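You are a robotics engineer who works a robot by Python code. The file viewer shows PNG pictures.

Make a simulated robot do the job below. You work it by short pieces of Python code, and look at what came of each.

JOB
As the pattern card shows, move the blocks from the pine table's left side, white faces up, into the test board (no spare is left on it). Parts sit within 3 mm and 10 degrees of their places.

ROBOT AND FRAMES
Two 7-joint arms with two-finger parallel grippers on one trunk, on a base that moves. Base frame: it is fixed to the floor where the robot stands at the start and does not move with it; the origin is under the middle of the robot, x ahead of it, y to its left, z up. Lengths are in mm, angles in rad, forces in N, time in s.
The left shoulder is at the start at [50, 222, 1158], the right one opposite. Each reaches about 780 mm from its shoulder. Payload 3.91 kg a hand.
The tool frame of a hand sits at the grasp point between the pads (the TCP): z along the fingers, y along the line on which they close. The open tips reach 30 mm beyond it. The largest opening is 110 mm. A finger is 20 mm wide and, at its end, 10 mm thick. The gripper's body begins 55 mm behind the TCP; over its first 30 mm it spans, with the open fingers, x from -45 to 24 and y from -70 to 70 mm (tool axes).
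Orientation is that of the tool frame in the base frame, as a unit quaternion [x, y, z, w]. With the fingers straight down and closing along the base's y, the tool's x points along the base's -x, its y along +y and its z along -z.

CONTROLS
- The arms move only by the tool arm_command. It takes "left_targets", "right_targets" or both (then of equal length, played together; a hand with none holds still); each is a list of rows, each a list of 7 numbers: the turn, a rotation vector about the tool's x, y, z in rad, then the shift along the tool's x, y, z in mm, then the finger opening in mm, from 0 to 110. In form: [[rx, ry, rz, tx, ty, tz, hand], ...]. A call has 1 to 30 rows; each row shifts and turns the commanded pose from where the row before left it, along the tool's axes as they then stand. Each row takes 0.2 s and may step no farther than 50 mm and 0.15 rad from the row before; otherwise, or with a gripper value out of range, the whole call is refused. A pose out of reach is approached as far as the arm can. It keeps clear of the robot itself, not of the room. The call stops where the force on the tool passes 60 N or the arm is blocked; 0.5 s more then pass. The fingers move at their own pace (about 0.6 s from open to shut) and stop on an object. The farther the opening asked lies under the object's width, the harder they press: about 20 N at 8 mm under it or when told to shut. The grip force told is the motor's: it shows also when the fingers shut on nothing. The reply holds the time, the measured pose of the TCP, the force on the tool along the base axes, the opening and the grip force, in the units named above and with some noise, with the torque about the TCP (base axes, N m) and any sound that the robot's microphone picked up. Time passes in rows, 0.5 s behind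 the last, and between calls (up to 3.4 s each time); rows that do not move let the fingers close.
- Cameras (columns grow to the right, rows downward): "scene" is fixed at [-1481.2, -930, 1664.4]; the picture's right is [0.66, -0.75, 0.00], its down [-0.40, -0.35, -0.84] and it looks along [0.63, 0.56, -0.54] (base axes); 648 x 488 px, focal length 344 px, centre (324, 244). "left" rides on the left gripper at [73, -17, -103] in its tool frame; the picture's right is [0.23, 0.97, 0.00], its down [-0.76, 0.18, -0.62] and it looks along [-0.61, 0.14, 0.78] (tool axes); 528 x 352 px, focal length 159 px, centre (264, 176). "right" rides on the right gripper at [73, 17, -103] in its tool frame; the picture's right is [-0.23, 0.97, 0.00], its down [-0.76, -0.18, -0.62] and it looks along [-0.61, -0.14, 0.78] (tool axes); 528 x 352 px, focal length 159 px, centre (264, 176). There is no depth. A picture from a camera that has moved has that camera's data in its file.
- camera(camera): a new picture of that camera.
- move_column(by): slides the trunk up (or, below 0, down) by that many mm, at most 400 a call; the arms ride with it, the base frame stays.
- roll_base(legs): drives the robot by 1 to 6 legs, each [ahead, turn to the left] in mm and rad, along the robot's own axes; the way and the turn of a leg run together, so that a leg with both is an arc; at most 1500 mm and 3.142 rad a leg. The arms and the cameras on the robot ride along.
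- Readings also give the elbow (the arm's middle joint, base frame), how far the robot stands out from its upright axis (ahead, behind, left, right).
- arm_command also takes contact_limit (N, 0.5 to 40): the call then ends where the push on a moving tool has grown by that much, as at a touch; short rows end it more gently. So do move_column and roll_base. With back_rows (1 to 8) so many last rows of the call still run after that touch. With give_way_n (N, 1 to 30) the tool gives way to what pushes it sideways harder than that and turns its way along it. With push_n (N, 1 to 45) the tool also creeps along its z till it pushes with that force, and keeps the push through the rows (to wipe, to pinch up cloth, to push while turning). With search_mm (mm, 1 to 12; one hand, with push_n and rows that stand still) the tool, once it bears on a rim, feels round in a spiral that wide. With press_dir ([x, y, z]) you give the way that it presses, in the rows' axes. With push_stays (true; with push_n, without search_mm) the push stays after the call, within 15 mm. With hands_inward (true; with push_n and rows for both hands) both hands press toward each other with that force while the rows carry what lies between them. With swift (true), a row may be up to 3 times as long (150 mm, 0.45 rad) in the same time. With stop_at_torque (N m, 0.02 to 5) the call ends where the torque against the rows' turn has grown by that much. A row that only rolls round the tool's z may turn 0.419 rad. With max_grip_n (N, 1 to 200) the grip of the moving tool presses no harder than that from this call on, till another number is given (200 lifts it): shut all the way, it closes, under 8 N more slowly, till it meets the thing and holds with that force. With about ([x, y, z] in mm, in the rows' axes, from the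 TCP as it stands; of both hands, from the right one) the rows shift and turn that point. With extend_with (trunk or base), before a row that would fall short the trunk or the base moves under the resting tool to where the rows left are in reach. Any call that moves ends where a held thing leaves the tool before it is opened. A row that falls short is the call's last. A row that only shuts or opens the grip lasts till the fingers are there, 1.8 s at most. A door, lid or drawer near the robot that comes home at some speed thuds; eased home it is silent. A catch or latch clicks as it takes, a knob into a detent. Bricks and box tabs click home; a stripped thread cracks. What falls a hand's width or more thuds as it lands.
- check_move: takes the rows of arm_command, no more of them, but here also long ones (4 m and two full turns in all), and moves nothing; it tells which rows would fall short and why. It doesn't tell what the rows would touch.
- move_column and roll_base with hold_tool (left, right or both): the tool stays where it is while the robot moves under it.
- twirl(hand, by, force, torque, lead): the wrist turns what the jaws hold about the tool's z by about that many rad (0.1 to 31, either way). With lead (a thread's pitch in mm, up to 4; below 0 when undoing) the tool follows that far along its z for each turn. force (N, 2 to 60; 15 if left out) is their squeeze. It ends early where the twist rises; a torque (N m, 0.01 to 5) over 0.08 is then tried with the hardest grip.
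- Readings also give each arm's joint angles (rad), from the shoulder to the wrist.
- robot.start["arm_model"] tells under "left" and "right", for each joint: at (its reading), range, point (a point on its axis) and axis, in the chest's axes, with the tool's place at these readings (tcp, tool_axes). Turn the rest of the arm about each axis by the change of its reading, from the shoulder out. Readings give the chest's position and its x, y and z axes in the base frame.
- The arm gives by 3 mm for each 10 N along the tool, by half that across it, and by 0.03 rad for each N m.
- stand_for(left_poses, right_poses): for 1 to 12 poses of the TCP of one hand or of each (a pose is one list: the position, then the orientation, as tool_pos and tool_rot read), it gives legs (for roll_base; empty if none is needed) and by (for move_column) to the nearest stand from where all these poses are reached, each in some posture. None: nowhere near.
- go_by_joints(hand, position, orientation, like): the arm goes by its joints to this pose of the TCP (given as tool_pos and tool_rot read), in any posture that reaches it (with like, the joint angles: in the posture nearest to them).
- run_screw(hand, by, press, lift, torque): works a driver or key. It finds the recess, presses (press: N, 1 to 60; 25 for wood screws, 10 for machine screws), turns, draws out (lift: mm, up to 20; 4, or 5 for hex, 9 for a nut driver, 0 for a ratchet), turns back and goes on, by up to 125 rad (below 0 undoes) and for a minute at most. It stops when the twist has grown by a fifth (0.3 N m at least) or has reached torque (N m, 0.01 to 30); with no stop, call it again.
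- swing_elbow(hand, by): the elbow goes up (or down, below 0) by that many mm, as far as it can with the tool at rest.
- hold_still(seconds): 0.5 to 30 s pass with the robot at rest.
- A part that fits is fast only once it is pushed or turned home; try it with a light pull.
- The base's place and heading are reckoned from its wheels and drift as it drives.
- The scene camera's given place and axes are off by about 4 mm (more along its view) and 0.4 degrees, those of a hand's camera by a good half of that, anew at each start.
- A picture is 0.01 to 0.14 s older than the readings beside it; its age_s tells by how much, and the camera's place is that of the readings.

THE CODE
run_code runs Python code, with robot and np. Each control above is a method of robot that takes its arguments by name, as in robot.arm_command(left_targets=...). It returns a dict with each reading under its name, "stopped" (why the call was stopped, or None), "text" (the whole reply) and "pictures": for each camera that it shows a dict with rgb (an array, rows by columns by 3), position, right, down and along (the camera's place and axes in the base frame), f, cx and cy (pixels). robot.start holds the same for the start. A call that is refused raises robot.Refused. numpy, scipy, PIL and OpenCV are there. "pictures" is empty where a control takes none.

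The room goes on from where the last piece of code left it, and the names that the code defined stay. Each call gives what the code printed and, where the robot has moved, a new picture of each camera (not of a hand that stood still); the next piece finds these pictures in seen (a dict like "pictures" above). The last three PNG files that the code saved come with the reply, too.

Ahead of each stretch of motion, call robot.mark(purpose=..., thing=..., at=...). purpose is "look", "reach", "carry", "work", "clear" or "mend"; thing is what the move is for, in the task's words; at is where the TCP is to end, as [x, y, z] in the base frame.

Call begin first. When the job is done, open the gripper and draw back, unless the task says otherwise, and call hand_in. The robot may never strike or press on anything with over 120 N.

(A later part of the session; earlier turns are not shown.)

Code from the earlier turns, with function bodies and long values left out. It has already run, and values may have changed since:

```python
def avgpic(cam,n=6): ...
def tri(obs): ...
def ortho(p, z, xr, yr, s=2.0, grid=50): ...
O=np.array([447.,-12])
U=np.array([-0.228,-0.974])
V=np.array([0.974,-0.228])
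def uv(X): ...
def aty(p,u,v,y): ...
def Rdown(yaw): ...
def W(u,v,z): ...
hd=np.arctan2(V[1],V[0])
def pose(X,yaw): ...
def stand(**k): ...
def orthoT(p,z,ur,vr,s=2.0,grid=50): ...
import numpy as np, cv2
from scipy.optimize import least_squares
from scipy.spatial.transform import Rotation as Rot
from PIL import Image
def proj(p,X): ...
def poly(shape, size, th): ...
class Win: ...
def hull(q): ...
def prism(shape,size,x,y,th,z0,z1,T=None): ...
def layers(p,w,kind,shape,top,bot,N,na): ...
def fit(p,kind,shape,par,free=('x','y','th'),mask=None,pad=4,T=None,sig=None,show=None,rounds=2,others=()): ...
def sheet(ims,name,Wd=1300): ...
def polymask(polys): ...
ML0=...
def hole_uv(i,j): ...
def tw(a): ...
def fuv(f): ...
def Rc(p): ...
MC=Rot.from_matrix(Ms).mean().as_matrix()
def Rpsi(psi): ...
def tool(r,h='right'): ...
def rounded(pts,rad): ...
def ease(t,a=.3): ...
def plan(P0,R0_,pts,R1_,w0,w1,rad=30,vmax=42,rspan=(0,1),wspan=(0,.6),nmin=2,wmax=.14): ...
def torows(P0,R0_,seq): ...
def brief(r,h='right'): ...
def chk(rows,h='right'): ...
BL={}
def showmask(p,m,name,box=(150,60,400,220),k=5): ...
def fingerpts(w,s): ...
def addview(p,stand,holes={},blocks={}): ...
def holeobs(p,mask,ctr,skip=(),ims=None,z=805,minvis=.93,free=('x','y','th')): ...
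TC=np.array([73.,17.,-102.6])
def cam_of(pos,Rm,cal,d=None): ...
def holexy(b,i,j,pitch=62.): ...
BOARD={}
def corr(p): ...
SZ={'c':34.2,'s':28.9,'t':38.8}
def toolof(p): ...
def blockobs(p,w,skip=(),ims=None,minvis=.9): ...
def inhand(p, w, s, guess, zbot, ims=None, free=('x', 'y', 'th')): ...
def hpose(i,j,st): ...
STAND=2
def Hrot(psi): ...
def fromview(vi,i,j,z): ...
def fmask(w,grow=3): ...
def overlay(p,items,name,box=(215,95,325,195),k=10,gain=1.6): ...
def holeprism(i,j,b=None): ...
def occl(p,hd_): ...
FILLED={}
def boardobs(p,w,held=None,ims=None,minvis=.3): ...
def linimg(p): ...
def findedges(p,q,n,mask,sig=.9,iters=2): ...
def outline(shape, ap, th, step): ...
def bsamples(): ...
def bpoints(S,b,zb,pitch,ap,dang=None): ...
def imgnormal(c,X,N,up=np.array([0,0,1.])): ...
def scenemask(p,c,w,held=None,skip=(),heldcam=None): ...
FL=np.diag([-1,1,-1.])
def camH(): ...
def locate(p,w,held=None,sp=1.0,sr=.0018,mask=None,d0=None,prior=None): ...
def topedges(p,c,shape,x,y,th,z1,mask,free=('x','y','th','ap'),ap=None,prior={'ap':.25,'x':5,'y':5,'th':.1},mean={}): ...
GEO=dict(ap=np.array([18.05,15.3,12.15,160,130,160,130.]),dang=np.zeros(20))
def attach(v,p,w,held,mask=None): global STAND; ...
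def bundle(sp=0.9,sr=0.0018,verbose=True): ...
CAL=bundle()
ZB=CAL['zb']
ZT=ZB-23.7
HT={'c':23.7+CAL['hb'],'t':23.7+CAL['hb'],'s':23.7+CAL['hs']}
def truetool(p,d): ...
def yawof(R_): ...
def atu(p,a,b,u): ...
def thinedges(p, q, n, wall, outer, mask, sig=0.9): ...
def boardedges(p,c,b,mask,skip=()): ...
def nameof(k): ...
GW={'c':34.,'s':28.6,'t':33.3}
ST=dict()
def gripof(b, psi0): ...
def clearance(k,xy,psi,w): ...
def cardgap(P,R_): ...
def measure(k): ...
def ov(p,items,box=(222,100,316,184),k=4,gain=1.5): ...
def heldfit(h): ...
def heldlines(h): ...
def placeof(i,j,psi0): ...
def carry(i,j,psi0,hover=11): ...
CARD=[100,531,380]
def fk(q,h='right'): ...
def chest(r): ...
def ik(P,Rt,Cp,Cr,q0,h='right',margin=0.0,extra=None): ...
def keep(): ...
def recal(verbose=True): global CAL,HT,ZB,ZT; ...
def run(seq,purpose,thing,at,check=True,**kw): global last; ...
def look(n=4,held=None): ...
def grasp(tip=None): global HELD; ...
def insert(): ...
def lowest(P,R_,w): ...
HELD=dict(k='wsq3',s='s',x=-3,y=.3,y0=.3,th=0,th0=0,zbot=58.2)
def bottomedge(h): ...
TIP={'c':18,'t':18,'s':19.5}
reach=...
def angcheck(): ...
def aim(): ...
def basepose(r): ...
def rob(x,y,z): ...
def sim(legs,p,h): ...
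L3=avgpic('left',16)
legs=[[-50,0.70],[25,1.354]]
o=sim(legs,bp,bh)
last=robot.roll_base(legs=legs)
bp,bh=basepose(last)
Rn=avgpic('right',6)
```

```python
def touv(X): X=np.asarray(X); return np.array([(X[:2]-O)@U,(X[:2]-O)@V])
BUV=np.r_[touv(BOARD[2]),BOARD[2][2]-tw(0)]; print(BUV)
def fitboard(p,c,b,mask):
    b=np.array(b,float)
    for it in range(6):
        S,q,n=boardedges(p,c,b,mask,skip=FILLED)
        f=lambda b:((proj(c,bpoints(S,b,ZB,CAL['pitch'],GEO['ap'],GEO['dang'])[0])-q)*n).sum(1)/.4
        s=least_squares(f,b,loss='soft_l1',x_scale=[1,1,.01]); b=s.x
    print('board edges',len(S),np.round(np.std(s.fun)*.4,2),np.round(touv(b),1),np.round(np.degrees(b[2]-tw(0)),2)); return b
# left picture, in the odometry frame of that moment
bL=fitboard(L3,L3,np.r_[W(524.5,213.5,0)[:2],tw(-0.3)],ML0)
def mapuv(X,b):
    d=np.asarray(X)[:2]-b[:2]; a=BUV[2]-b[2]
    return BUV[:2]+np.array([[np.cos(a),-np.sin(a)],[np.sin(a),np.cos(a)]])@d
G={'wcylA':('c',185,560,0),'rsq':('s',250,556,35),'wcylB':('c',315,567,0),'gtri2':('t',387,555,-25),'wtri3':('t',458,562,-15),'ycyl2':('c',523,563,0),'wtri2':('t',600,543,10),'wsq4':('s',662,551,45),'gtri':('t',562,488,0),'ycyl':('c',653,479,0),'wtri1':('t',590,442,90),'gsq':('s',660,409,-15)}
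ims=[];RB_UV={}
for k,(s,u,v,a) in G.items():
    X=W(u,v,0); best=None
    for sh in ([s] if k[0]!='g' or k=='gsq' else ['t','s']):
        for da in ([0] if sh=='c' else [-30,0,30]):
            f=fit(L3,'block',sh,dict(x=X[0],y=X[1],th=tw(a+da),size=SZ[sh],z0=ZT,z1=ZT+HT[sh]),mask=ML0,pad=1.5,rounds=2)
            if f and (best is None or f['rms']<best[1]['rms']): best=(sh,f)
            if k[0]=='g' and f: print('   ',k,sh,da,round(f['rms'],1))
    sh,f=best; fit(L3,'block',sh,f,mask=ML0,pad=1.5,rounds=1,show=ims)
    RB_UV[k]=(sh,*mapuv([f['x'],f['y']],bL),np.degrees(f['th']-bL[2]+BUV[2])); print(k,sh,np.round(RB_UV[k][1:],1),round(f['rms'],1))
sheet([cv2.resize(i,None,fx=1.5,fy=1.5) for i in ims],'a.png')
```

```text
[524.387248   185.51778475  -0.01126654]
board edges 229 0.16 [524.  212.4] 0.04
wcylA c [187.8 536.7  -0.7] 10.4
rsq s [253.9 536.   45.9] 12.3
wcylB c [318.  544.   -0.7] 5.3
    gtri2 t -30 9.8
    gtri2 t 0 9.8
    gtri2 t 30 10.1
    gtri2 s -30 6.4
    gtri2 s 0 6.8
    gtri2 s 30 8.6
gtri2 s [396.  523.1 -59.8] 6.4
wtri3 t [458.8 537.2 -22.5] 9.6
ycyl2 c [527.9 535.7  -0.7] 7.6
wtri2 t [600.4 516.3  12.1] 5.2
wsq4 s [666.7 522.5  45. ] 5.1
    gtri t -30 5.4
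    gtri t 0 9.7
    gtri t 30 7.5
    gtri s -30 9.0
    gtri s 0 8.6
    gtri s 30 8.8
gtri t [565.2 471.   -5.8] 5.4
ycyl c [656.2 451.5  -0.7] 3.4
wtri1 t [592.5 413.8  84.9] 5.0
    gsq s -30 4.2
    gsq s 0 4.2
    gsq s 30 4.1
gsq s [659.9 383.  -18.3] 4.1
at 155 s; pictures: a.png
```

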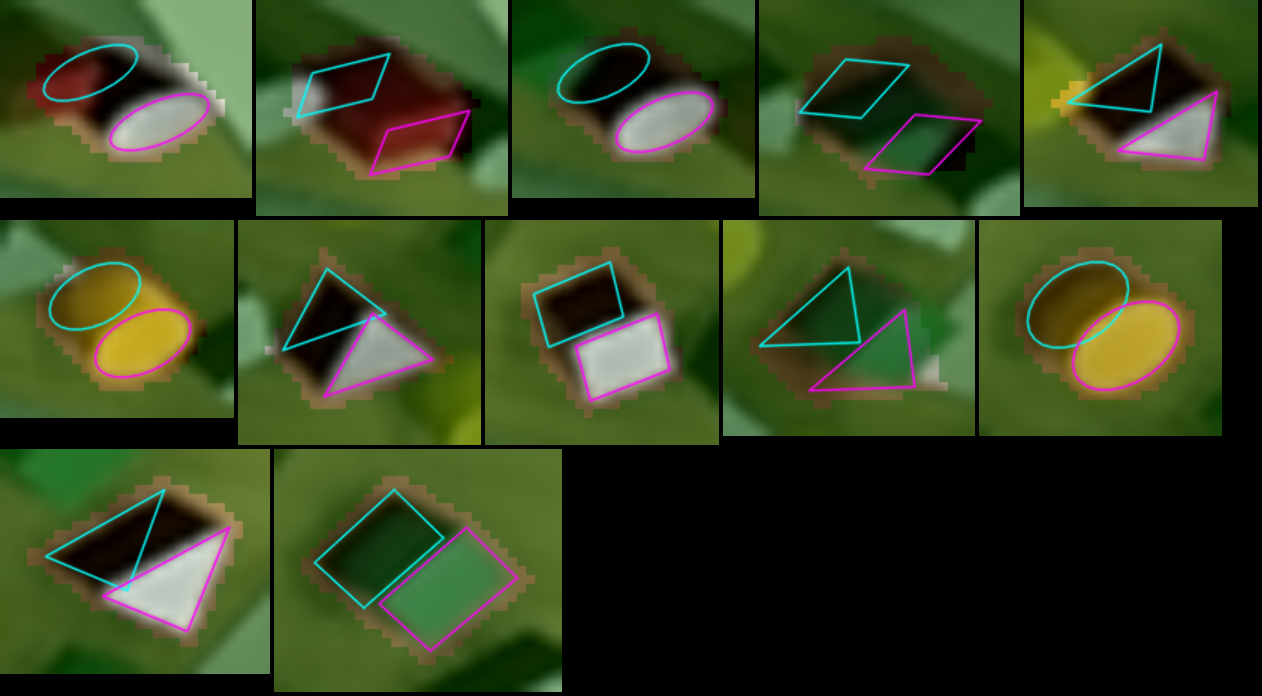

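```python
def reframe(b,st):
    global O,U,V,hd,STAND
    keepuv={k:(touv([v['x'],v['y']]),v['th']-tw(0)) for k,v in BL.items()}
    a=b[2]-BUV[2]; U=np.array([np.cos(a),np.sin(a)]); V=np.array([-np.sin(a),np.cos(a)]); O=b[:2]-BUV[0]*U-BUV[1]*V; hd=np.arctan2(V[1],V[0])
    BOARD[st]=b.copy(); STAND=st
    for k,(p_,t_) in keepuv.items():
        if k not in USED: BL[k]['x'],BL[k]['y']=W(*p_,0)[:2]; BL[k]['th']=tw(0)+t_
USED={k for k,b in BL.items() if b.get('gone')}
cR=corr(Rn); b3_=fitboard(Rn,cR,np.r_[W(529.5,222.5,0)[:2],tw(-1.8)],fmask(45.3))
reframe(b3_,3)
RB_UV['gtri2']=('t',388,530,-25)
for k,(s,u,v,a) in RB_UV.items():
    X=W(u,v,0); BL[k]=dict(shape=s,x=X[0],y=X[1],th=tw(a))
print('base',uv(np.r_[bp,0]),np.degrees(bh-hd)); Cp,Cr=chest(last); print('shoulder',uv(Cp+Cr@[50,-222,0]))
WALL=592
def handpts(w=46):
    return np.array([(x,y,z) for x in(-45,24) for y in(-56,56) for z in(-55,-85)]+[(x,y,z) for x in(-47,40) for y in(-56,56) for z in(-85,-125)]+[(x,y,z) for x in(60,97) for y in(-8,42) for z in (-90,-125)]+[(52*np.cos(a),52*np.sin(a),z) for a in np.arange(12)*np.pi/6 for z in(-135,-190,-235)]+[(x,y,30) for x in(-10,10) for y in(-w/2-10,w/2+10)],float)
def gaps(P,R_):
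    Q=R_.apply(handpts())+P; u=(Q[:,:2]-O)@U; v=(Q[:,:2]-O)@V; h=Q[:,2]-ZT
    g=np.maximum.reduce([(CARD[2]+.32*h-v)*.95,CARD[0]-u,u-CARD[1],h-292,v-(CARD[2]+100)]); return g.min(),WALL-v.max()
def cardgap(P,R_): return min(gaps(P,R_))
ST['cmd']=None; look(5); print(ST['d'],len(ST['info']['e'])); keep()
SHOW=[]
reach('gsq',-18); look(8); measure('gsq'); keep()
Image.fromarray(orthoT({**ST['p'],**ST['c']},ZT+33,(380,760),(300,620),3)).save('b.png'); sheet(SHOW,'a.png')
```

```text
board edges 224 0.44 [529.6 223. ] -1.55
base [1019.  -55.    0.] 119.04938236301957
shoulder [ 864.  114. 1222.]
[-0.00140359 -0.00059788  0.00010695  0.0730613   0.51052535 -0.50449995] 209
reach gsq psi -18.3 near {}
card gap 63
t 157.8 uvz [662.6 384.6 872. ] psi -18.2 tilt [0.   0.11] w 45.3 grip 0.2 F [0.4, 0.3, 0.1] q [ 0.37  2.04 -1.62  1.9  -1.2   0.35 -1.16] elbow [ 767.  377. 1331.] stopped None
  seen - commanded [ 0.3 -0.9  0.6] 56
measure gsq area [-0.01 -1.63 -0.5   4.19] edge [ 0.09 -1.48 -0.16 14.61 62.    0.12]
at 158 s; pictures: scene, right, b.png, a.png
```

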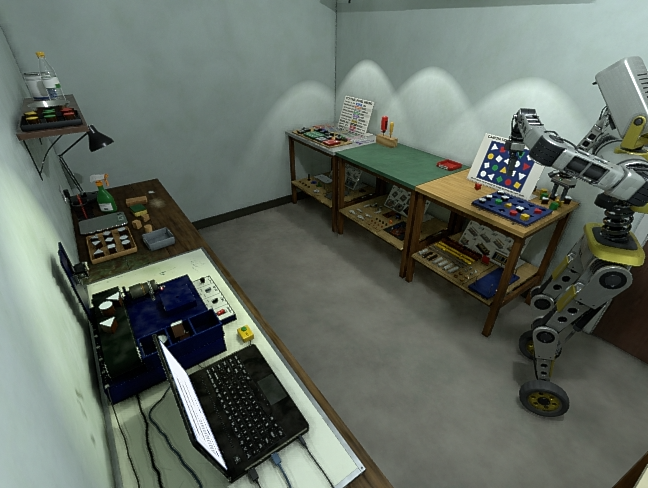

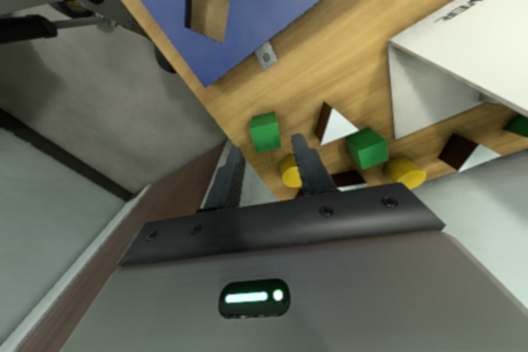

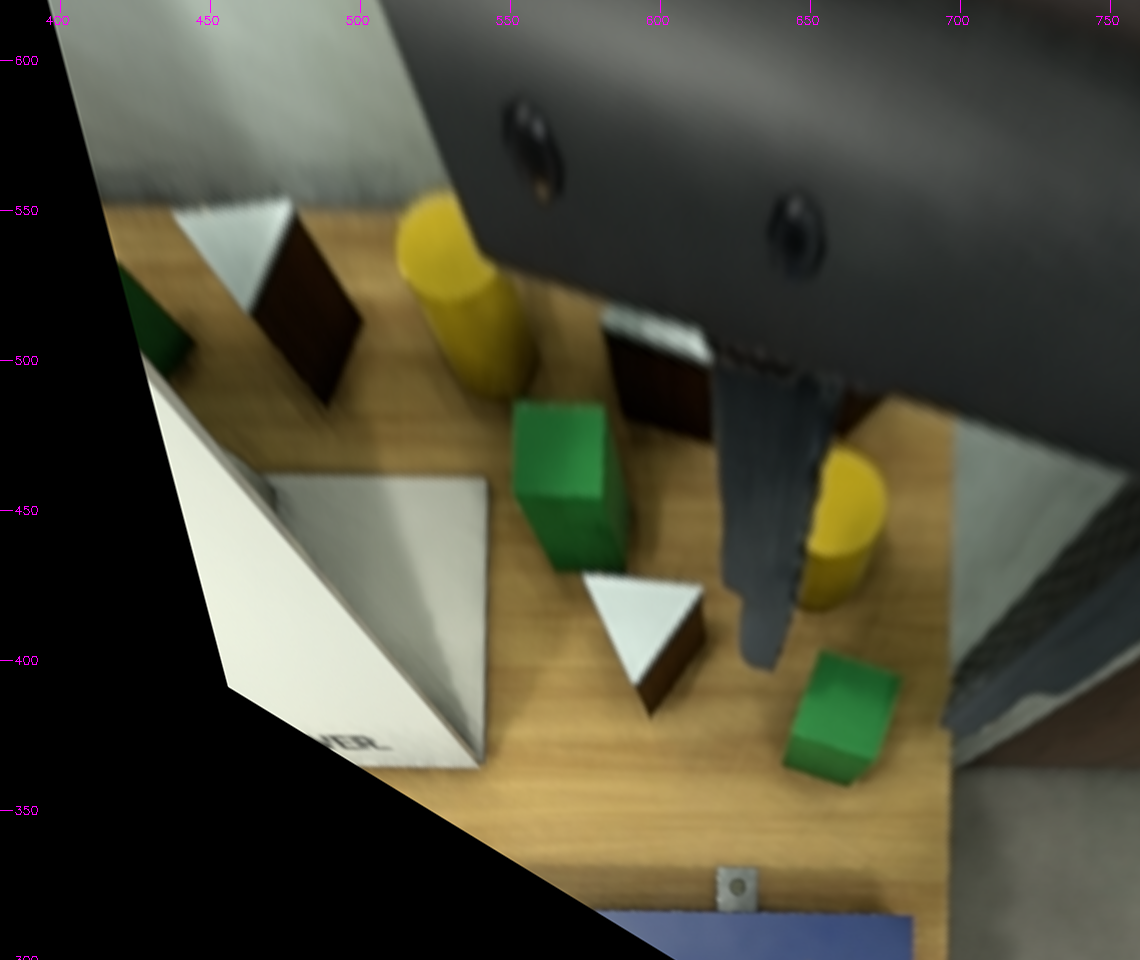

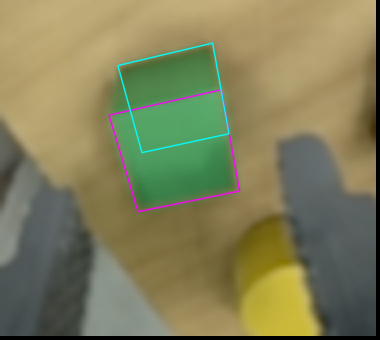

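```python
g=BL.pop('gtri'); X=W(566,467,0); BL['gsq2']=dict(shape='s',x=X[0],y=X[1],th=tw(0)); BL['gtri']=BL.pop('gtri2')
CARD=[100,525,374]; WALL=597
SHOW=[]
try:
    grasp(); carry(3,2,-40,hover=10); aim(); keep()
finally:
    if SHOW: sheet(SHOW,'a.png')
```

```text
seen - commanded [ 0.3 -0.9  0.6] 57
measure gsq area [-0.06 -0.12  0.1   4.08] edge [-0.    0.01  0.07 14.6  62.    0.12]
shift [-0.2 -0.5] psi -18.4
t 159.6 uvz [664.2 385.1 830.8] psi -18.1 tilt [ 0.45 -0.24] w 28.1 grip 19.7 F [1.0, -0.9, -0.4] q [ 0.33  1.91 -1.65  1.81 -1.23  0.28 -1.13] elbow [ 749.  377. 1296.] stopped None
  seen - commanded [ 0.8 -0.3  0.8] 45
zbot 49.7
held [-0.41  0.3   0.13 14.82 20.    0.07] 0.086 0.35
carry to (3, 2) psi -40.8
card gap 66
t 162.9 uvz [524.7  93.4 864. ] psi -40.7 tilt [-0.05 -0.22] w 28.1 grip 20.0 F [-0.3, -0.9, -0.4] q [ 0.32  1.2  -0.66  1.88 -2.01  1.39  0.17] elbow [ 684.  326. 1112.] stopped None
  seen - commanded [-0.1 -0.   0. ] 154
held [ 0.44  0.3  -0.12 13.85 16.    0.09] 0.136 0.35
aim: need [-0.04  0.58] dpsi 0.13 height 9.2 edges (154, 0.19, array([0.13, 0.21, 0.19])) d [-0.7 -0.4 -0.7] bottom (0.15, 10)
at 163 s; pictures: scene, right, a.png
```

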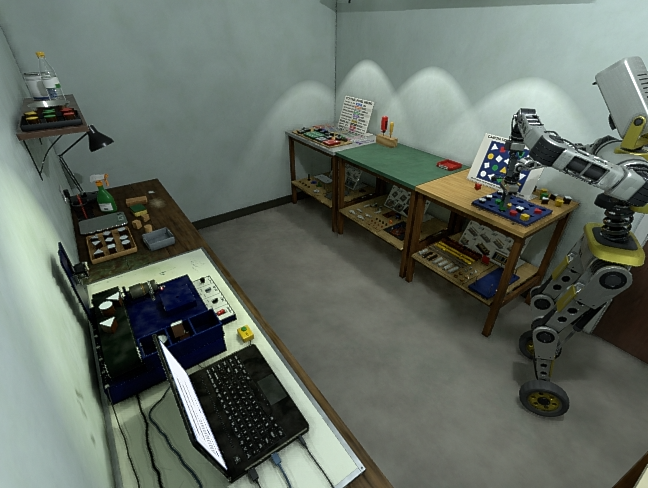

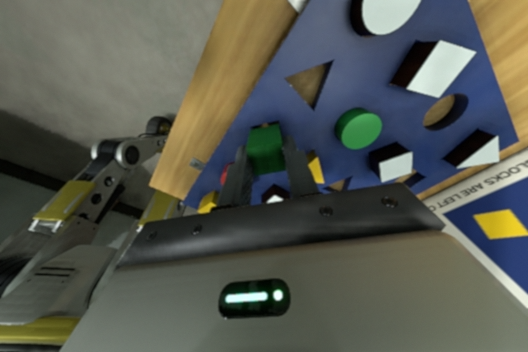

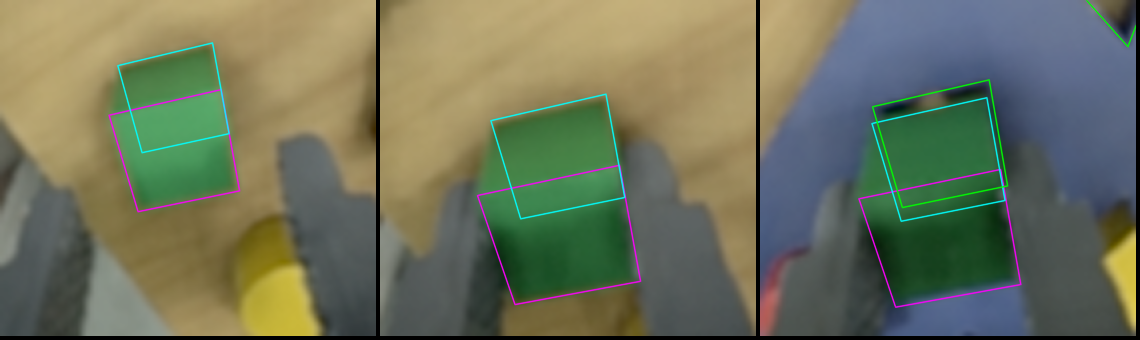

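```python
HELD['x']=0.0; xy,psi=placeof(3,2,-40); ST.update(goal=np.r_[xy,ZB-14+HELD['zbot']],gpsi=psi)
SHOW=[]
try:
    insert()
    for k in ('wtri1','ycyl','wtri2','wsq4'):
        for ps in (-95,-35,25,85):
            xy,psi=gripof(BL[k],ps); print(k,round(psi),clearance(k,xy,psi,GW[BL[k]['shape']]+14),np.round(gaps(np.r_[xy,ZT+48],Rpsi(psi))),np.round(gaps(np.r_[xy,ZT+120],Rpsi(psi))))
finally:
    if SHOW: sheet(SHOW,'a.png')
```

```text
t 165.0 uvz [524.3  93.3 839.5] psi -40.7 tilt [ 0.06 -0.25] w 28.1 grip 19.4 F [0.0, 0.4, 1.8] q [ 0.3   1.16 -0.68  1.82 -2.05  1.35  0.15] elbow [ 685.  320. 1101.] stopped stopped in row 6 (right hand): the force on the tool changed by as much as was asked; the commanded pose now lies on the row's line, as far along as the tool got
end - goal [-0.2  0.1 -0.6]
wtri1 -95 {'gsq2': 10.9} [-15. 129.] [-15. 129.]
wtri1 -35 {'gsq2': 8.1} [  0. 109.] [  3. 109.]
wtri1 25 {} [  2. 115.] [  3. 115.]
wtri1 85 {'gsq2': 10.9} [ 19. 129.] [ 25. 129.]
ycyl -95 {} [34. 86.] [34. 86.]
ycyl -35 {} [41. 75.] [43. 75.]
ycyl 25 {} [61. 79.] [61. 79.]
ycyl 85 {} [79. 86.] [79. 86.]
wtri2 -108 {'gsq2': 11.4} [22.  6.] [22.  6.]
wtri2 -48 {} [ 4. 12.] [ 4. 12.]
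wtri2 12 {} [20. 24.] [20. 24.]
wtri2 72 {'gsq2': 11.4} [15.  8.] [15.  8.]
wsq4 -135 {} [ 74. -24.] [ 74. -24.]
wsq4 -45 {} [43.  2.] [43.  2.]
wsq4 45 {} [69.  2.] [69.  2.]
wsq4 45 {} [69.  2.] [69.  2.]
at 165 s; pictures: scene, right, a.png
```

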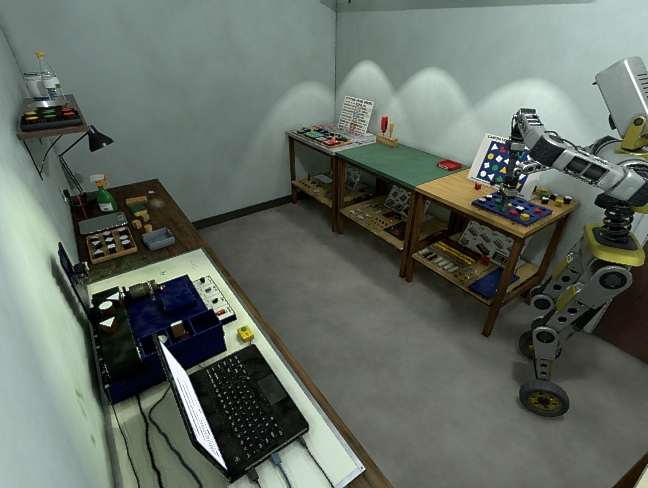

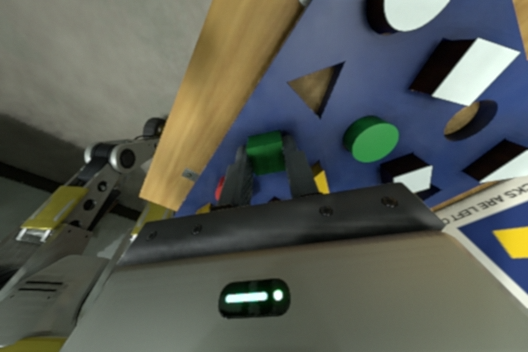

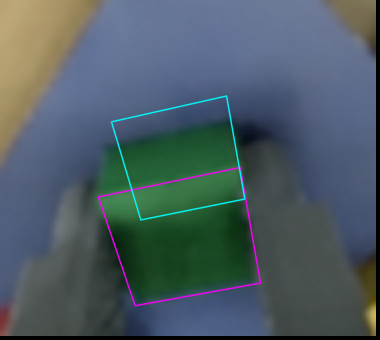

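```python
USED|={'gsq'}
SHOW=[]
try:
    reach('ycyl',35,release='s'); grasp(); PY=dict(ST['p']); PY.update(ST['c']); carry(1,0,45,hover=10); aim(); keep(); insert(); USED|={'ycyl'}
finally:
    if SHOW: sheet(SHOW,'a.png')
    if 'PY' in globals(): Image.fromarray(ov(PY,[],box=(200,0,528,240),k=4,gain=1.2)).save('b.png')
```

```text
reach ycyl psi 35 near {}
card gap 37
t 169.1 uvz [659.2 450.9 868.2] psi 34.8 tilt [-0.2   0.16] w 51.2 grip 0.1 F [0.6, -0.6, -0.7] q [ 0.67  2.03 -1.87  1.65 -0.96  0.49 -2.48] elbow [ 795.  391. 1306.] stopped None
  seen - commanded [ 0.6 -3.6  4.8] 33
measure ycyl area [ 2.46 -5.    0.    3.04] edge [ 1.63 -4.38  0.   18.08 67.    0.75]
shift [ 1.  -0.7] psi 35
t 170.8 uvz [660.5 452.3 828.2] psi 35.2 tilt [0.01 0.26] w 33.5 grip 19.0 F [0.0, -0.7, 0.6] q [ 0.73  1.91 -1.99  1.56 -0.9   0.42 -2.53] elbow [ 775.  392. 1277.] stopped None
  seen - commanded [-0.9 -2.7  1. ] None
zbot 46.7
held [-3.48 -0.13  0.   18.88 44.    0.66] 0.078 0.139
carry to (1, 0) psi 45
card gap 26
t 174.4 uvz [397.1 221.9 859.2] psi 44.8 tilt [ 0.21 -0.14] w 33.5 grip 19.1 F [-0.3, 0.7, 0.8] q [ 0.67  1.21 -0.9   1.17 -1.76  1.29 -1.96] elbow [ 658.  308. 1131.] stopped None
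  seen - commanded [-0.2  1.2 -0.8] 255
held [-2.24  0.1   0.   17.56 41.    0.3 ] 0.063 0.118
aim: need [-3.82 -3.19] dpsi 0.14 height 8.2 edges (255, 0.16, array([0.2 , 0.17, 0.12])) d [-0.2  1.6 -0.8] bottom (-0.45, 18)
Traceback (most recent call last):
  File "code67", line 5, in <module>
    reach('ycyl',35,release='s'); grasp(); PY=dict(ST['p']); PY.update(ST['c']); carry(1,0,45,hover=10); aim(); keep(); insert(); USED|={'ycyl'}
                                                                                                         ~~~^^
  File "code57", line 25, in aim
    if abs(h['x']-x0)>1 or slip>2.5 or np.linalg.norm(xy-P[:2])>6 or abs(psi-yawof(R_))>4 or info is None or last['right_finger_force']<12: raise Exception('look again')
                                                                                                                                            ^^^^^^^^^^^^^^^^^^^^^^^^^^^^^
Exception: look again
at 174 s; pictures: scene, right, a.png, b.png
```

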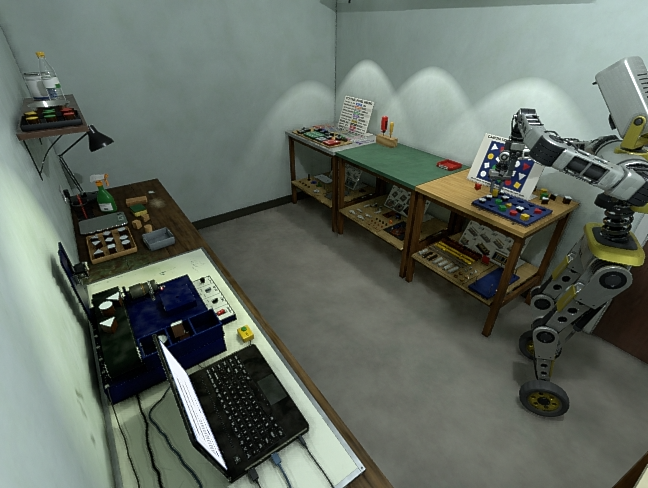

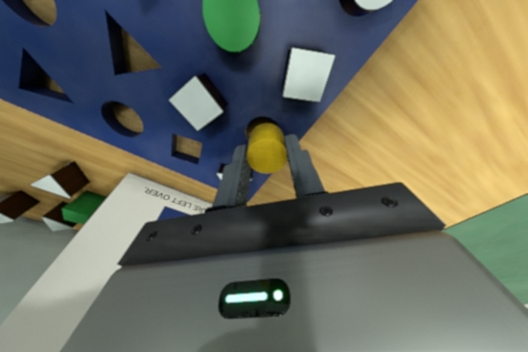

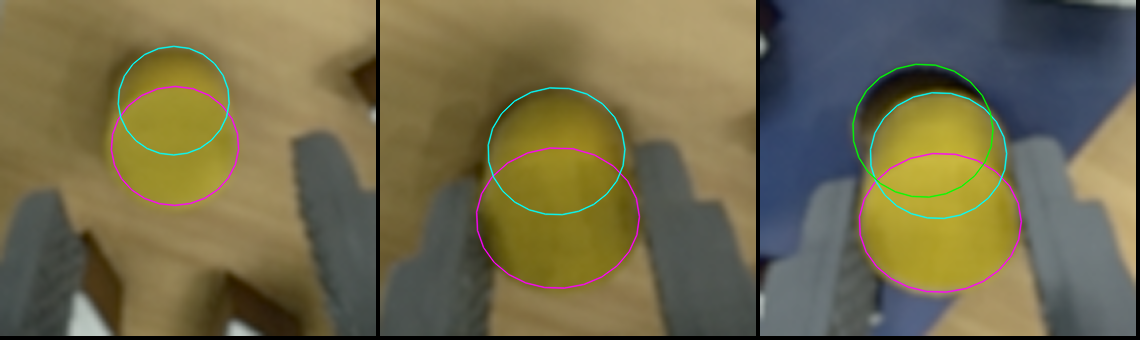

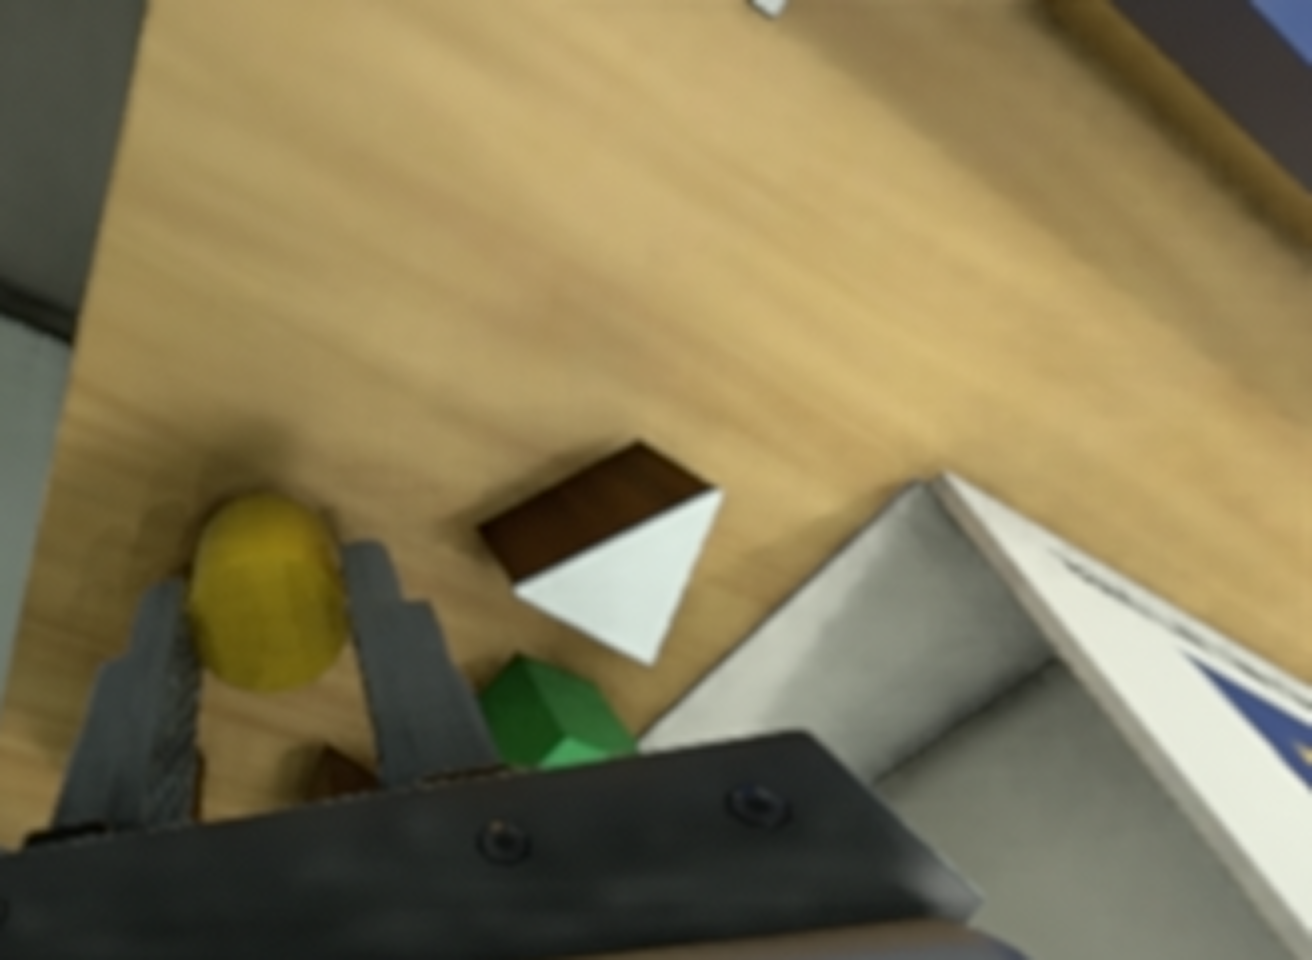

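```python
HELD['x']=-2.1; HELD['y']=0; xy,psi=placeof(1,0,45); ST.update(goal=np.r_[xy,ZB-14+HELD['zbot']],gpsi=psi)
SHOW=[]
try:
    keep(); insert(); USED|={'ycyl'}
    recal()
finally:
    if SHOW: sheet(SHOW,'a.png')
```

```text
t 176.4 uvz [403.2 222.6 837.4] psi 44.7 tilt [ 0.21 -0.14] w 33.5 grip 19.9 F [-0.7, -0.3, 1.0] q [ 0.63  1.18 -0.91  1.15 -1.76  1.23 -1.96] elbow [ 659.  308. 1123.] stopped stopped in row 6 (right hand): the force on the tool changed by as much as was asked; the commanded pose now lies on the row's line, as far along as the tool got
end - goal [-0.4 -0.8  0.1]
cal rot deg [-0.16 -0.12  0.1 ] +- [0.03 0.06 0.07] cam in tool [  72.57   14.33 -101.01] +- [0.26 0.43 0.95]
zb,hb,pitch,fa,fg,hs [803.41   8.84  61.99   9.33   1.37  14.02] [1.01 0.29 0.07 0.34 0.39 0.36]
ap [ 18.08  15.33  12.26 161.98 131.02 161.89 130.91]
dang [[-0.1, 0.1, -0.0, -0.2, -0.0], [0.0, 0.0, -0.0, 0.0, 0.1], [-0.0, -0.0, 0.1, 0.1, 0.0], [0.0, -0.0, 0.1, -0.0, 0.2]]
rms [[0.0, 0.11], [0.0, 0.13], [0.0, 0.12], [0.0, 0.17], [0.0, 0.15], [0.0, 0.12], [0.0, 0.17], [0.0, 0.12]]
 view 15 [-0.03  0.02 -0.05] [ 0.68 -0.26  0.63]
 view 16 [-0.02  0.01  0.03] [-0.96 -0.93 -0.39]
 view 17 [ 0.06  0.02 -0.04] [-0.43  0.13 -1.18]
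 view 18 [-0.05 -0.01 -0.06] [-0.07  0.14 -0.24]
 view 19 [ 0.01 -0.01  0.04] [ 0.22  0.17 -0.02]
 view 20 [0.01 0.   0.02] [-0.42 -0.6  -0.34]
 view 21 [-0.08 -0.08 -0.02] [ 0.26  0.25 -0.48]
{0: array([518.34, 149.38,   0.4 ]), 1: array([517.4 , 151.3 ,   0.47]), 2: array([519.93, 147.63,   0.15]), 3: array([525.27, 185.91,  -0.88])}
at 176 s; pictures: scene, right, a.png
```

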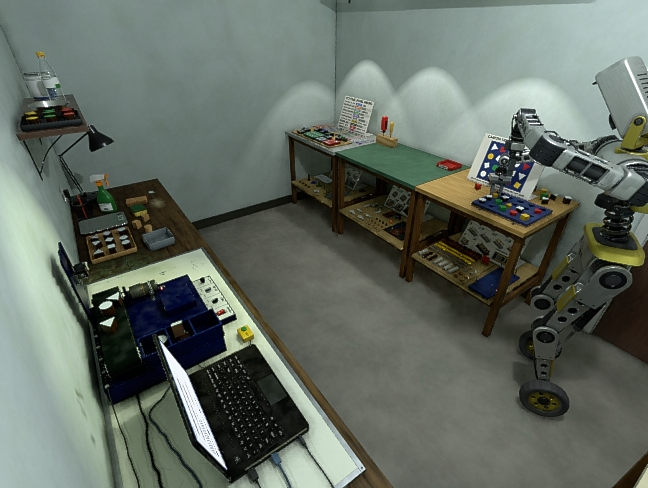

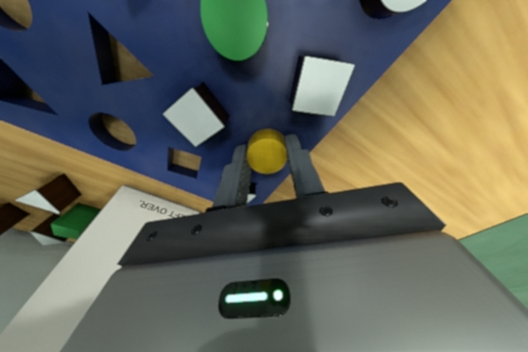

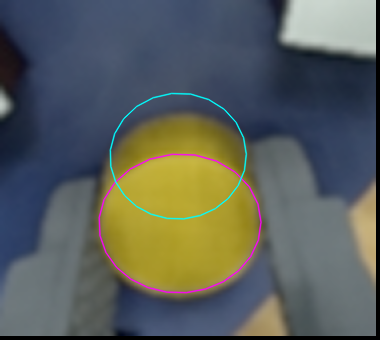

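```python
print('y of a round block in the new calibration'); h=dict(HELD); heldfit(h)
lib7=r'''
TAU=0.
def Rlean(tau): return Rot.from_euler('y',-np.radians(tau))
def Rpsi(psi,tau=None): return Rot.from_euler('z',hd+np.radians(psi))*Rlean(TAU if tau is None else tau)*Rot.from_quat([0,1,0,0])
def camH(): M=Rlean(TAU).as_matrix()@FL; return cam_of(M@TC,M@MC,CAL['cal'])
def yawof(R_): y=R_.apply([0,1,0]); return (np.degrees(np.arctan2(y[1],y[0])-hd)-90+180)%360-180
def tcpof(b,psi0,tau,tip=None):
    xy,psi=gripof(b,psi0); t=np.radians(tau); tip=tip or TIP[b['shape']]; d=8*np.tan(t)
    return np.r_[xy+Hrot(psi)@[d-30*np.sin(t),0],ZT+tip+9*abs(np.sin(t))+30*np.cos(t)],psi,xy
def reach(k,psi0,release=None,w=None,tau=0,via=(),mingap=8,vmax=42,rspan=None,dry=False):
    global TAU
    b=BL[k]; s=b['shape']; g0,psi,xy=tcpof(b,psi0,tau); w=w or GW[s]+17; P,R_=ST['P'],ST['R']
    tgt=g0+[0,0,HT[s]-TIP[s]+24]; zc=ZB-14+HT['s']+30+32; seq=[]; w0=ST['w']
    print('reach',k,'psi',round(psi,1),'near',clearance(k,xy,psi,w))
    if release: w0=GW[release]+12; seq=[(P,R_,w0)]
    pts=([np.r_[P[:2],zc]] if P[2]<zc-8 else [])+[W(*a,zc) if len(a)==2 else W(*a) for a in via]+[np.r_[tgt[:2],zc],tgt]
    seq+=plan(P,R_,pts,Rpsi(psi,tau),w0,w,rad=24 if not via else 40,vmax=vmax,rspan=rspan or (.2 if release else 0,.9),wspan=(.25,.7))
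    g=np.min([gaps(a,b_) for a,b_,_ in seq+[(g0,Rpsi(psi,tau),0)]],0); print('card, wall gap',np.round(g))
    if g.min()<mingap: raise Exception('card or wall')
    if dry: return chk(torows(P,R_,seq+[(g0,Rpsi(psi,tau),w)]))
    run(seq,'reach',nameof(k),g0); ST.update(k=k,psi=psi,wopen=w,thing=nameof(k)); TAU=tau
def grasp(tip=None,soft=False):
    global HELD
    k=ST['k']; b=BL[k]; s=b['shape']; look(); measure(k); ST['P'][2]=.5*ST['P'][2]+.5*ST['cmd'][2]; P,R_=ST['P'],ST['R']
    tgt,psi,xy=tcpof(b,ST['psi'],TAU,tip); w=ST['wopen']; print('shift',np.round(tgt[:2]-P[:2],1),'psi',round(psi,1),'gaps',np.round(gaps(tgt,Rpsi(psi))))
    if np.linalg.norm(tgt[:2]-P[:2])>9: raise Exception('far off')
    seq=plan(P,R_,[tgt+[0,0,HT[s]-TIP[s]+6],tgt],Rpsi(psi),w,w,rad=8,vmax=18,rspan=(0,.6))+[(tgt,Rpsi(psi),w),(tgt,Rpsi(psi),GW[s]-10)]
    run(seq,'reach',nameof(k),tgt); b['gone']=True; USED.add(k)
    rel=Hrot(psi).T@(np.array([b['x'],b['y']])-tgt[:2]); th=b['th']-hd-np.radians(psi)
    th0=0 if s=='c' else np.round(th/(np.pi/6))*np.pi/6
    HELD=dict(k=k,s=s,x=rel[0],y=rel[1],y0=rel[1]+YB,th=th0,th0=th0,zbot=tgt[2]-ZT)
    look(held=HELD); HELD['zbot']=.4*ST['cmd'][2]+.6*ST['P'][2]-ZT; print('zbot',round(HELD['zbot'],1),'planned x',round(rel[0],1)); heldfit(HELD); SHOW.append(ov(ST['p'],heldlines(HELD)))
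    if abs(last['right_width']-GW[s]+.5)>2 or last['right_finger_force']<12: raise Exception('odd grip')
def carry(i,j,psi0,hover=10,via=(),mingap=8,vmax=42,rspan=(.2,.9)):
    h=HELD; P,R_=ST['P'],ST['R']; xy,psi=placeof(i,j,psi0); w=GW[h['s']]-10
    tgt=np.r_[xy,ZB+hover+h['zbot']]; zc=ZB-14+HT['s']+h['zbot']+20; print('carry to',(i,j),'psi',round(psi,1))
    seq=plan(P,R_,[np.r_[P[:2],zc+4]]+[W(*a,zc+4) for a in via]+[np.r_[xy,zc+4],tgt],Rpsi(psi),w,w,rad=20 if not via else 30,vmax=vmax,rspan=rspan)
    g=np.min([gaps(a,b_) for a,b_,_ in seq+[(tgt-[0,0,25],Rpsi(psi),0)]],0); print('card, wall gap',np.round(g))
    if g.min()<mingap: raise Exception('card or wall')
    if not chk(torows(P,R_,seq+[(tgt-[0,0,25],Rpsi(psi),w)])): raise Exception('out of reach')
    run(seq,'carry',nameof(h['k']),tgt-[0,0,hover+14],check=False); ST.update(hole=(i,j),psi=psi)
def aim():
    h=HELD; i,j=ST['hole']; look(5,held=h); x0=h['x']; heldfit(h); cp=camH()['position']; kk=(x0-cp[0])/(cp[2]+h['zbot']-HT[h['s']]); slip=(x0-h['x'])/kk if kk>.3 else 0
    if slip>.9: print('slipped',round(slip,1)); h['zbot']+=slip; h['x']=x0; heldfit(h)
    P,R_=ST['P'],ST['R']; xy,psi=placeof(i,j,ST['psi']); info=ST['info']
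    print('aim: need',np.round(Hrot(psi).T@(xy-P[:2]),2),'dpsi',round((psi-yawof(R_)+180)%360-180,2),'height',round(P[2]-h['zbot']-ZB,1),'edges',None if info is None else (len(info['e']),round(float(np.std(info['e'])),2),np.round(np.sqrt(np.diag(info['cov']))[3:],2)),'d',np.round(ST['d'][3:],1),'bottom',bottomedge(h))
    SHOW.append(ov(ST['p'],heldlines(h)+[(ST['c'],holeprism(a,b)[0],(0,255,0)) for a in range(4) for b in range(5) if (a,b) not in FILLED and abs(a-i)<2 and abs(b-j)<2]))
    ST.update(goal=np.r_[xy,ZB-14+h['zbot']],gpsi=psi)
    if abs(h['x']-x0)>1 or slip>2.5 or np.linalg.norm(xy-P[:2])>6 or abs((psi-yawof(R_)+180)%360-180)>4 or info is None or last['right_finger_force']<12: raise Exception('look again')
'''
exec(lib7); YB=.1
look(held=HELD); ST['cmd']=ST['P'].copy()
print(np.round(Rpsi(0,20).apply([0,0,1])[:2]@V,2),yawof(Rpsi(25,20)))
# refresh the neighbours from the picture taken at the yellow cylinder
f=fit(PY,'block','t',dict(BL['wtri1'],size=SZ['t'],z0=ZT,z1=ZT+HT['t']),mask=fmask(33.5),pad=3); print(np.round(fuv(f),1),np.degrees(f['th']-tw(0)))
for k,ps in (('wtri1',25),('wtri2',12),('wsq4',45),('wsq4',-45),('wtri3',-22),('wtri3',38),('wtri3',98)):
    print(k,ps,[(t,np.round(gaps(tcpof(BL[k],ps,t)[0],Rpsi(gripof(BL[k],ps)[1],t))).tolist()) for t in (0,10,15,20,30)])
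```

```text
y of a round block in the new calibration
held [-1.95  0.19  0.   17.28 43.    0.14] 0.056 0.097
  seen - commanded [ 0.3 -1.5  0.3] 219
0.34 25.0
[596.8 414.2] 84.79569066143608
wtri1 25 [(0, [2.0, 115.0]), (10, [9.0, 129.0]), (15, [12.0, 136.0]), (20, [15.0, 143.0]), (30, [21.0, 155.0])]
wtri2 12 [(0, [20.0, 24.0]), (10, [23.0, 40.0]), (15, [24.0, 47.0]), (20, [24.0, 54.0]), (30, [18.0, 62.0])]
wsq4 45 [(0, [69.0, 2.0]), (10, [80.0, 13.0]), (15, [85.0, 18.0]), (20, [91.0, 24.0]), (30, [101.0, 34.0])]
wsq4 -45 [(0, [43.0, 2.0]), (10, [26.0, 13.0]), (15, [19.0, 18.0]), (20, [12.0, 24.0]), (30, [1.0, 34.0])]
wtri3 -22 [(0, [-27.0, -7.0]), (10, [-25.0, 8.0]), (15, [-31.0, 15.0]), (20, [-28.0, 21.0]), (30, [-31.0, 33.0])]
wtri3 38 [(0, [-19.0, -15.0]), (10, [-21.0, -2.0]), (15, [-28.0, 4.0]), (20, [-28.0, 10.0]), (30, [-29.0, 21.0])]
wtri3 98 [(0, [-4.0, 5.0]), (10, [-2.0, 1.0]), (15, [-1.0, -0.0]), (20, [0.0, -2.0]), (30, [2.0, -4.0])]
at 176 s; pictures: none, as the robot has not moved
```

```python
BL['wtri1'].update(x=f['x']-U[0]*2,y=f['y']-U[1]*2)
SHOW=[]
try:
    reach('wtri1',25,release='c',tau=15,via=[(610,300)],w=48); grasp(); carry(3,1,50,via=[(590,290)]); aim(); keep()
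finally:
    if SHOW: sheet(SHOW,'a.png')
```

```text
reach wtri1 psi 24.9 near {}
card, wall gap [ 14. 135.]
t 179.8 uvz [601.7 412.8 868.9] psi 25.3 tilt [-6.33 13.3 ] w 47.7 grip 0.2 F [-0.9, -0.4, 0.2] q [ 0.29  1.96 -1.46  1.83 -1.87  0.43 -1.24] elbow [ 746.  370. 1312.] stopped None
  seen - commanded [0.5 0.5 0.6] None
measure wtri1 area [-1.14 -0.36 -0.71  6.87] edge [-0.89 -0.45 -0.32 11.5  54.    0.07]
shift [-1.4 -0.9] psi 24.6 gaps [ 15. 137.]
t 181.5 uvz [602.6 413.4 828.9] psi 24.4 tilt [-6.05 13.54] w 33.3 grip 19.5 F [-0.1, -0.9, 1.1] q [ 0.29  1.84 -1.49  1.75 -1.99  0.42 -1.12] elbow [ 737.  375. 1279.] stopped None
  seen - commanded [ 1.6 -0.  -0.4] None
zbot 48.8 planned x 5.6
held [ 4.83  5.59  0.32 11.55 41.    0.18] 0.074 0.393
carry to (3, 1) psi 53.8
card, wall gap [ 15. 135.]
t 184.8 uvz [469.1  97.2 862.8] psi 53.9 tilt [-11.62   8.9 ] w 33.3 grip 18.8 F [-0.5, -0.6, -1.0] q [ 0.55  1.14 -0.88  1.78 -2.26  1.42 -1.42] elbow [ 665.  305. 1110.] stopped None
  seen - commanded [ 3.   0.8 -0.4] 177
held [ 4.77  5.62  0.38 11.52 41.    0.1 ] 0.071 0.389
aim: need [-1.56  0.28] dpsi -0.09 height 10.0 edges (177, 0.17, array([0.19, 0.27, 0.18])) d [ 1.4  1.3 -0.4] bottom (-0.1, 9)
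at 185 s; pictures: scene, right, a.png
```

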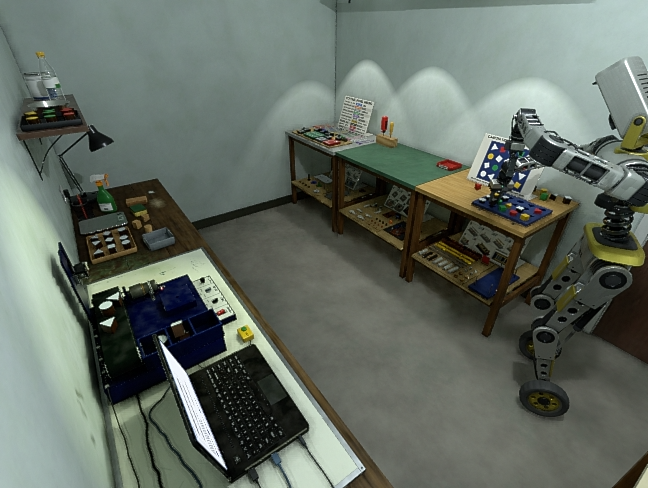

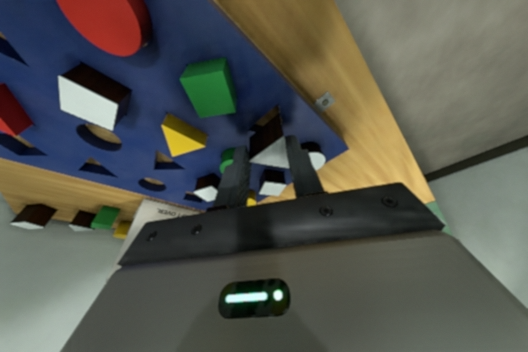

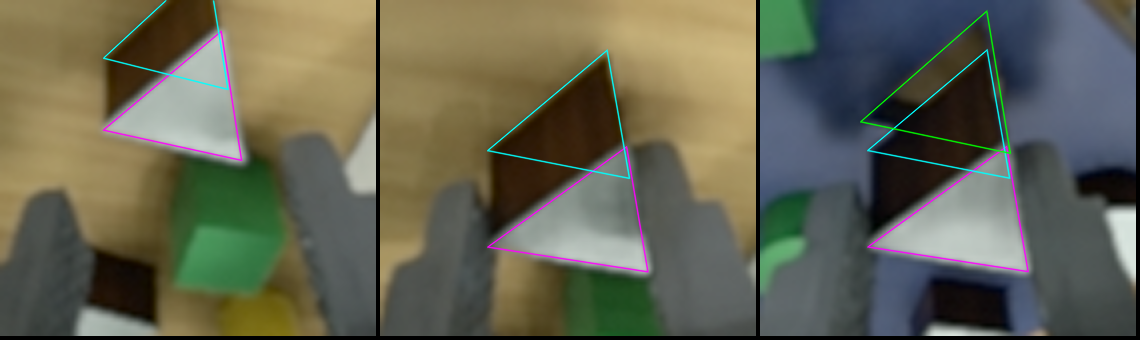

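```python
SHOW=[]
try:
    insert(); reach('wsq4',45,release='t',tau=16,via=[(620,300)]); look(6); measure('wsq4'); PW=dict(ST['p']); PW.update(ST['c'])
    Image.fromarray(ov(PW,[],box=(200,0,528,240),k=4,gain=1.2)).save('b.png')
finally:
    if SHOW: sheet(SHOW,'a.png')
```

```text
t 186.8 uvz [470.6  96.8 839.8] psi 53.8 tilt [-11.96   8.8 ] w 33.3 grip 19.3 F [-0.6, 0.0, 0.3] q [ 0.52  1.1  -0.91  1.74 -2.3   1.37 -1.4 ] elbow [ 666.  298. 1100.] stopped stopped in row 6 (right hand): the force on the tool changed by as much as was asked; the commanded pose now lies on the row's line, as far along as the tool got
end - goal [-0.6 -0.2  0.2]
reach wsq4 psi 45.0 near {}
card, wall gap [58. 19.]
t 191.3 uvz [672.4 517.6 875. ] psi 45.2 tilt [-11.17  11.13] w 44.9 grip 0.1 F [-1.1, 0.3, -0.3] q [ 0.3   2.   -1.86  1.63 -2.45 -0.12 -1.08] elbow [ 761.  376. 1321.] stopped None
  seen - commanded [-1.4 -1.3  1.3] None
measure wsq4 area [-2.04 -4.41 -0.7   6.02] edge [-1.97 -4.43 -1.   14.47 60.    0.16]
at 191 s; pictures: scene, right, b.png, a.png
```

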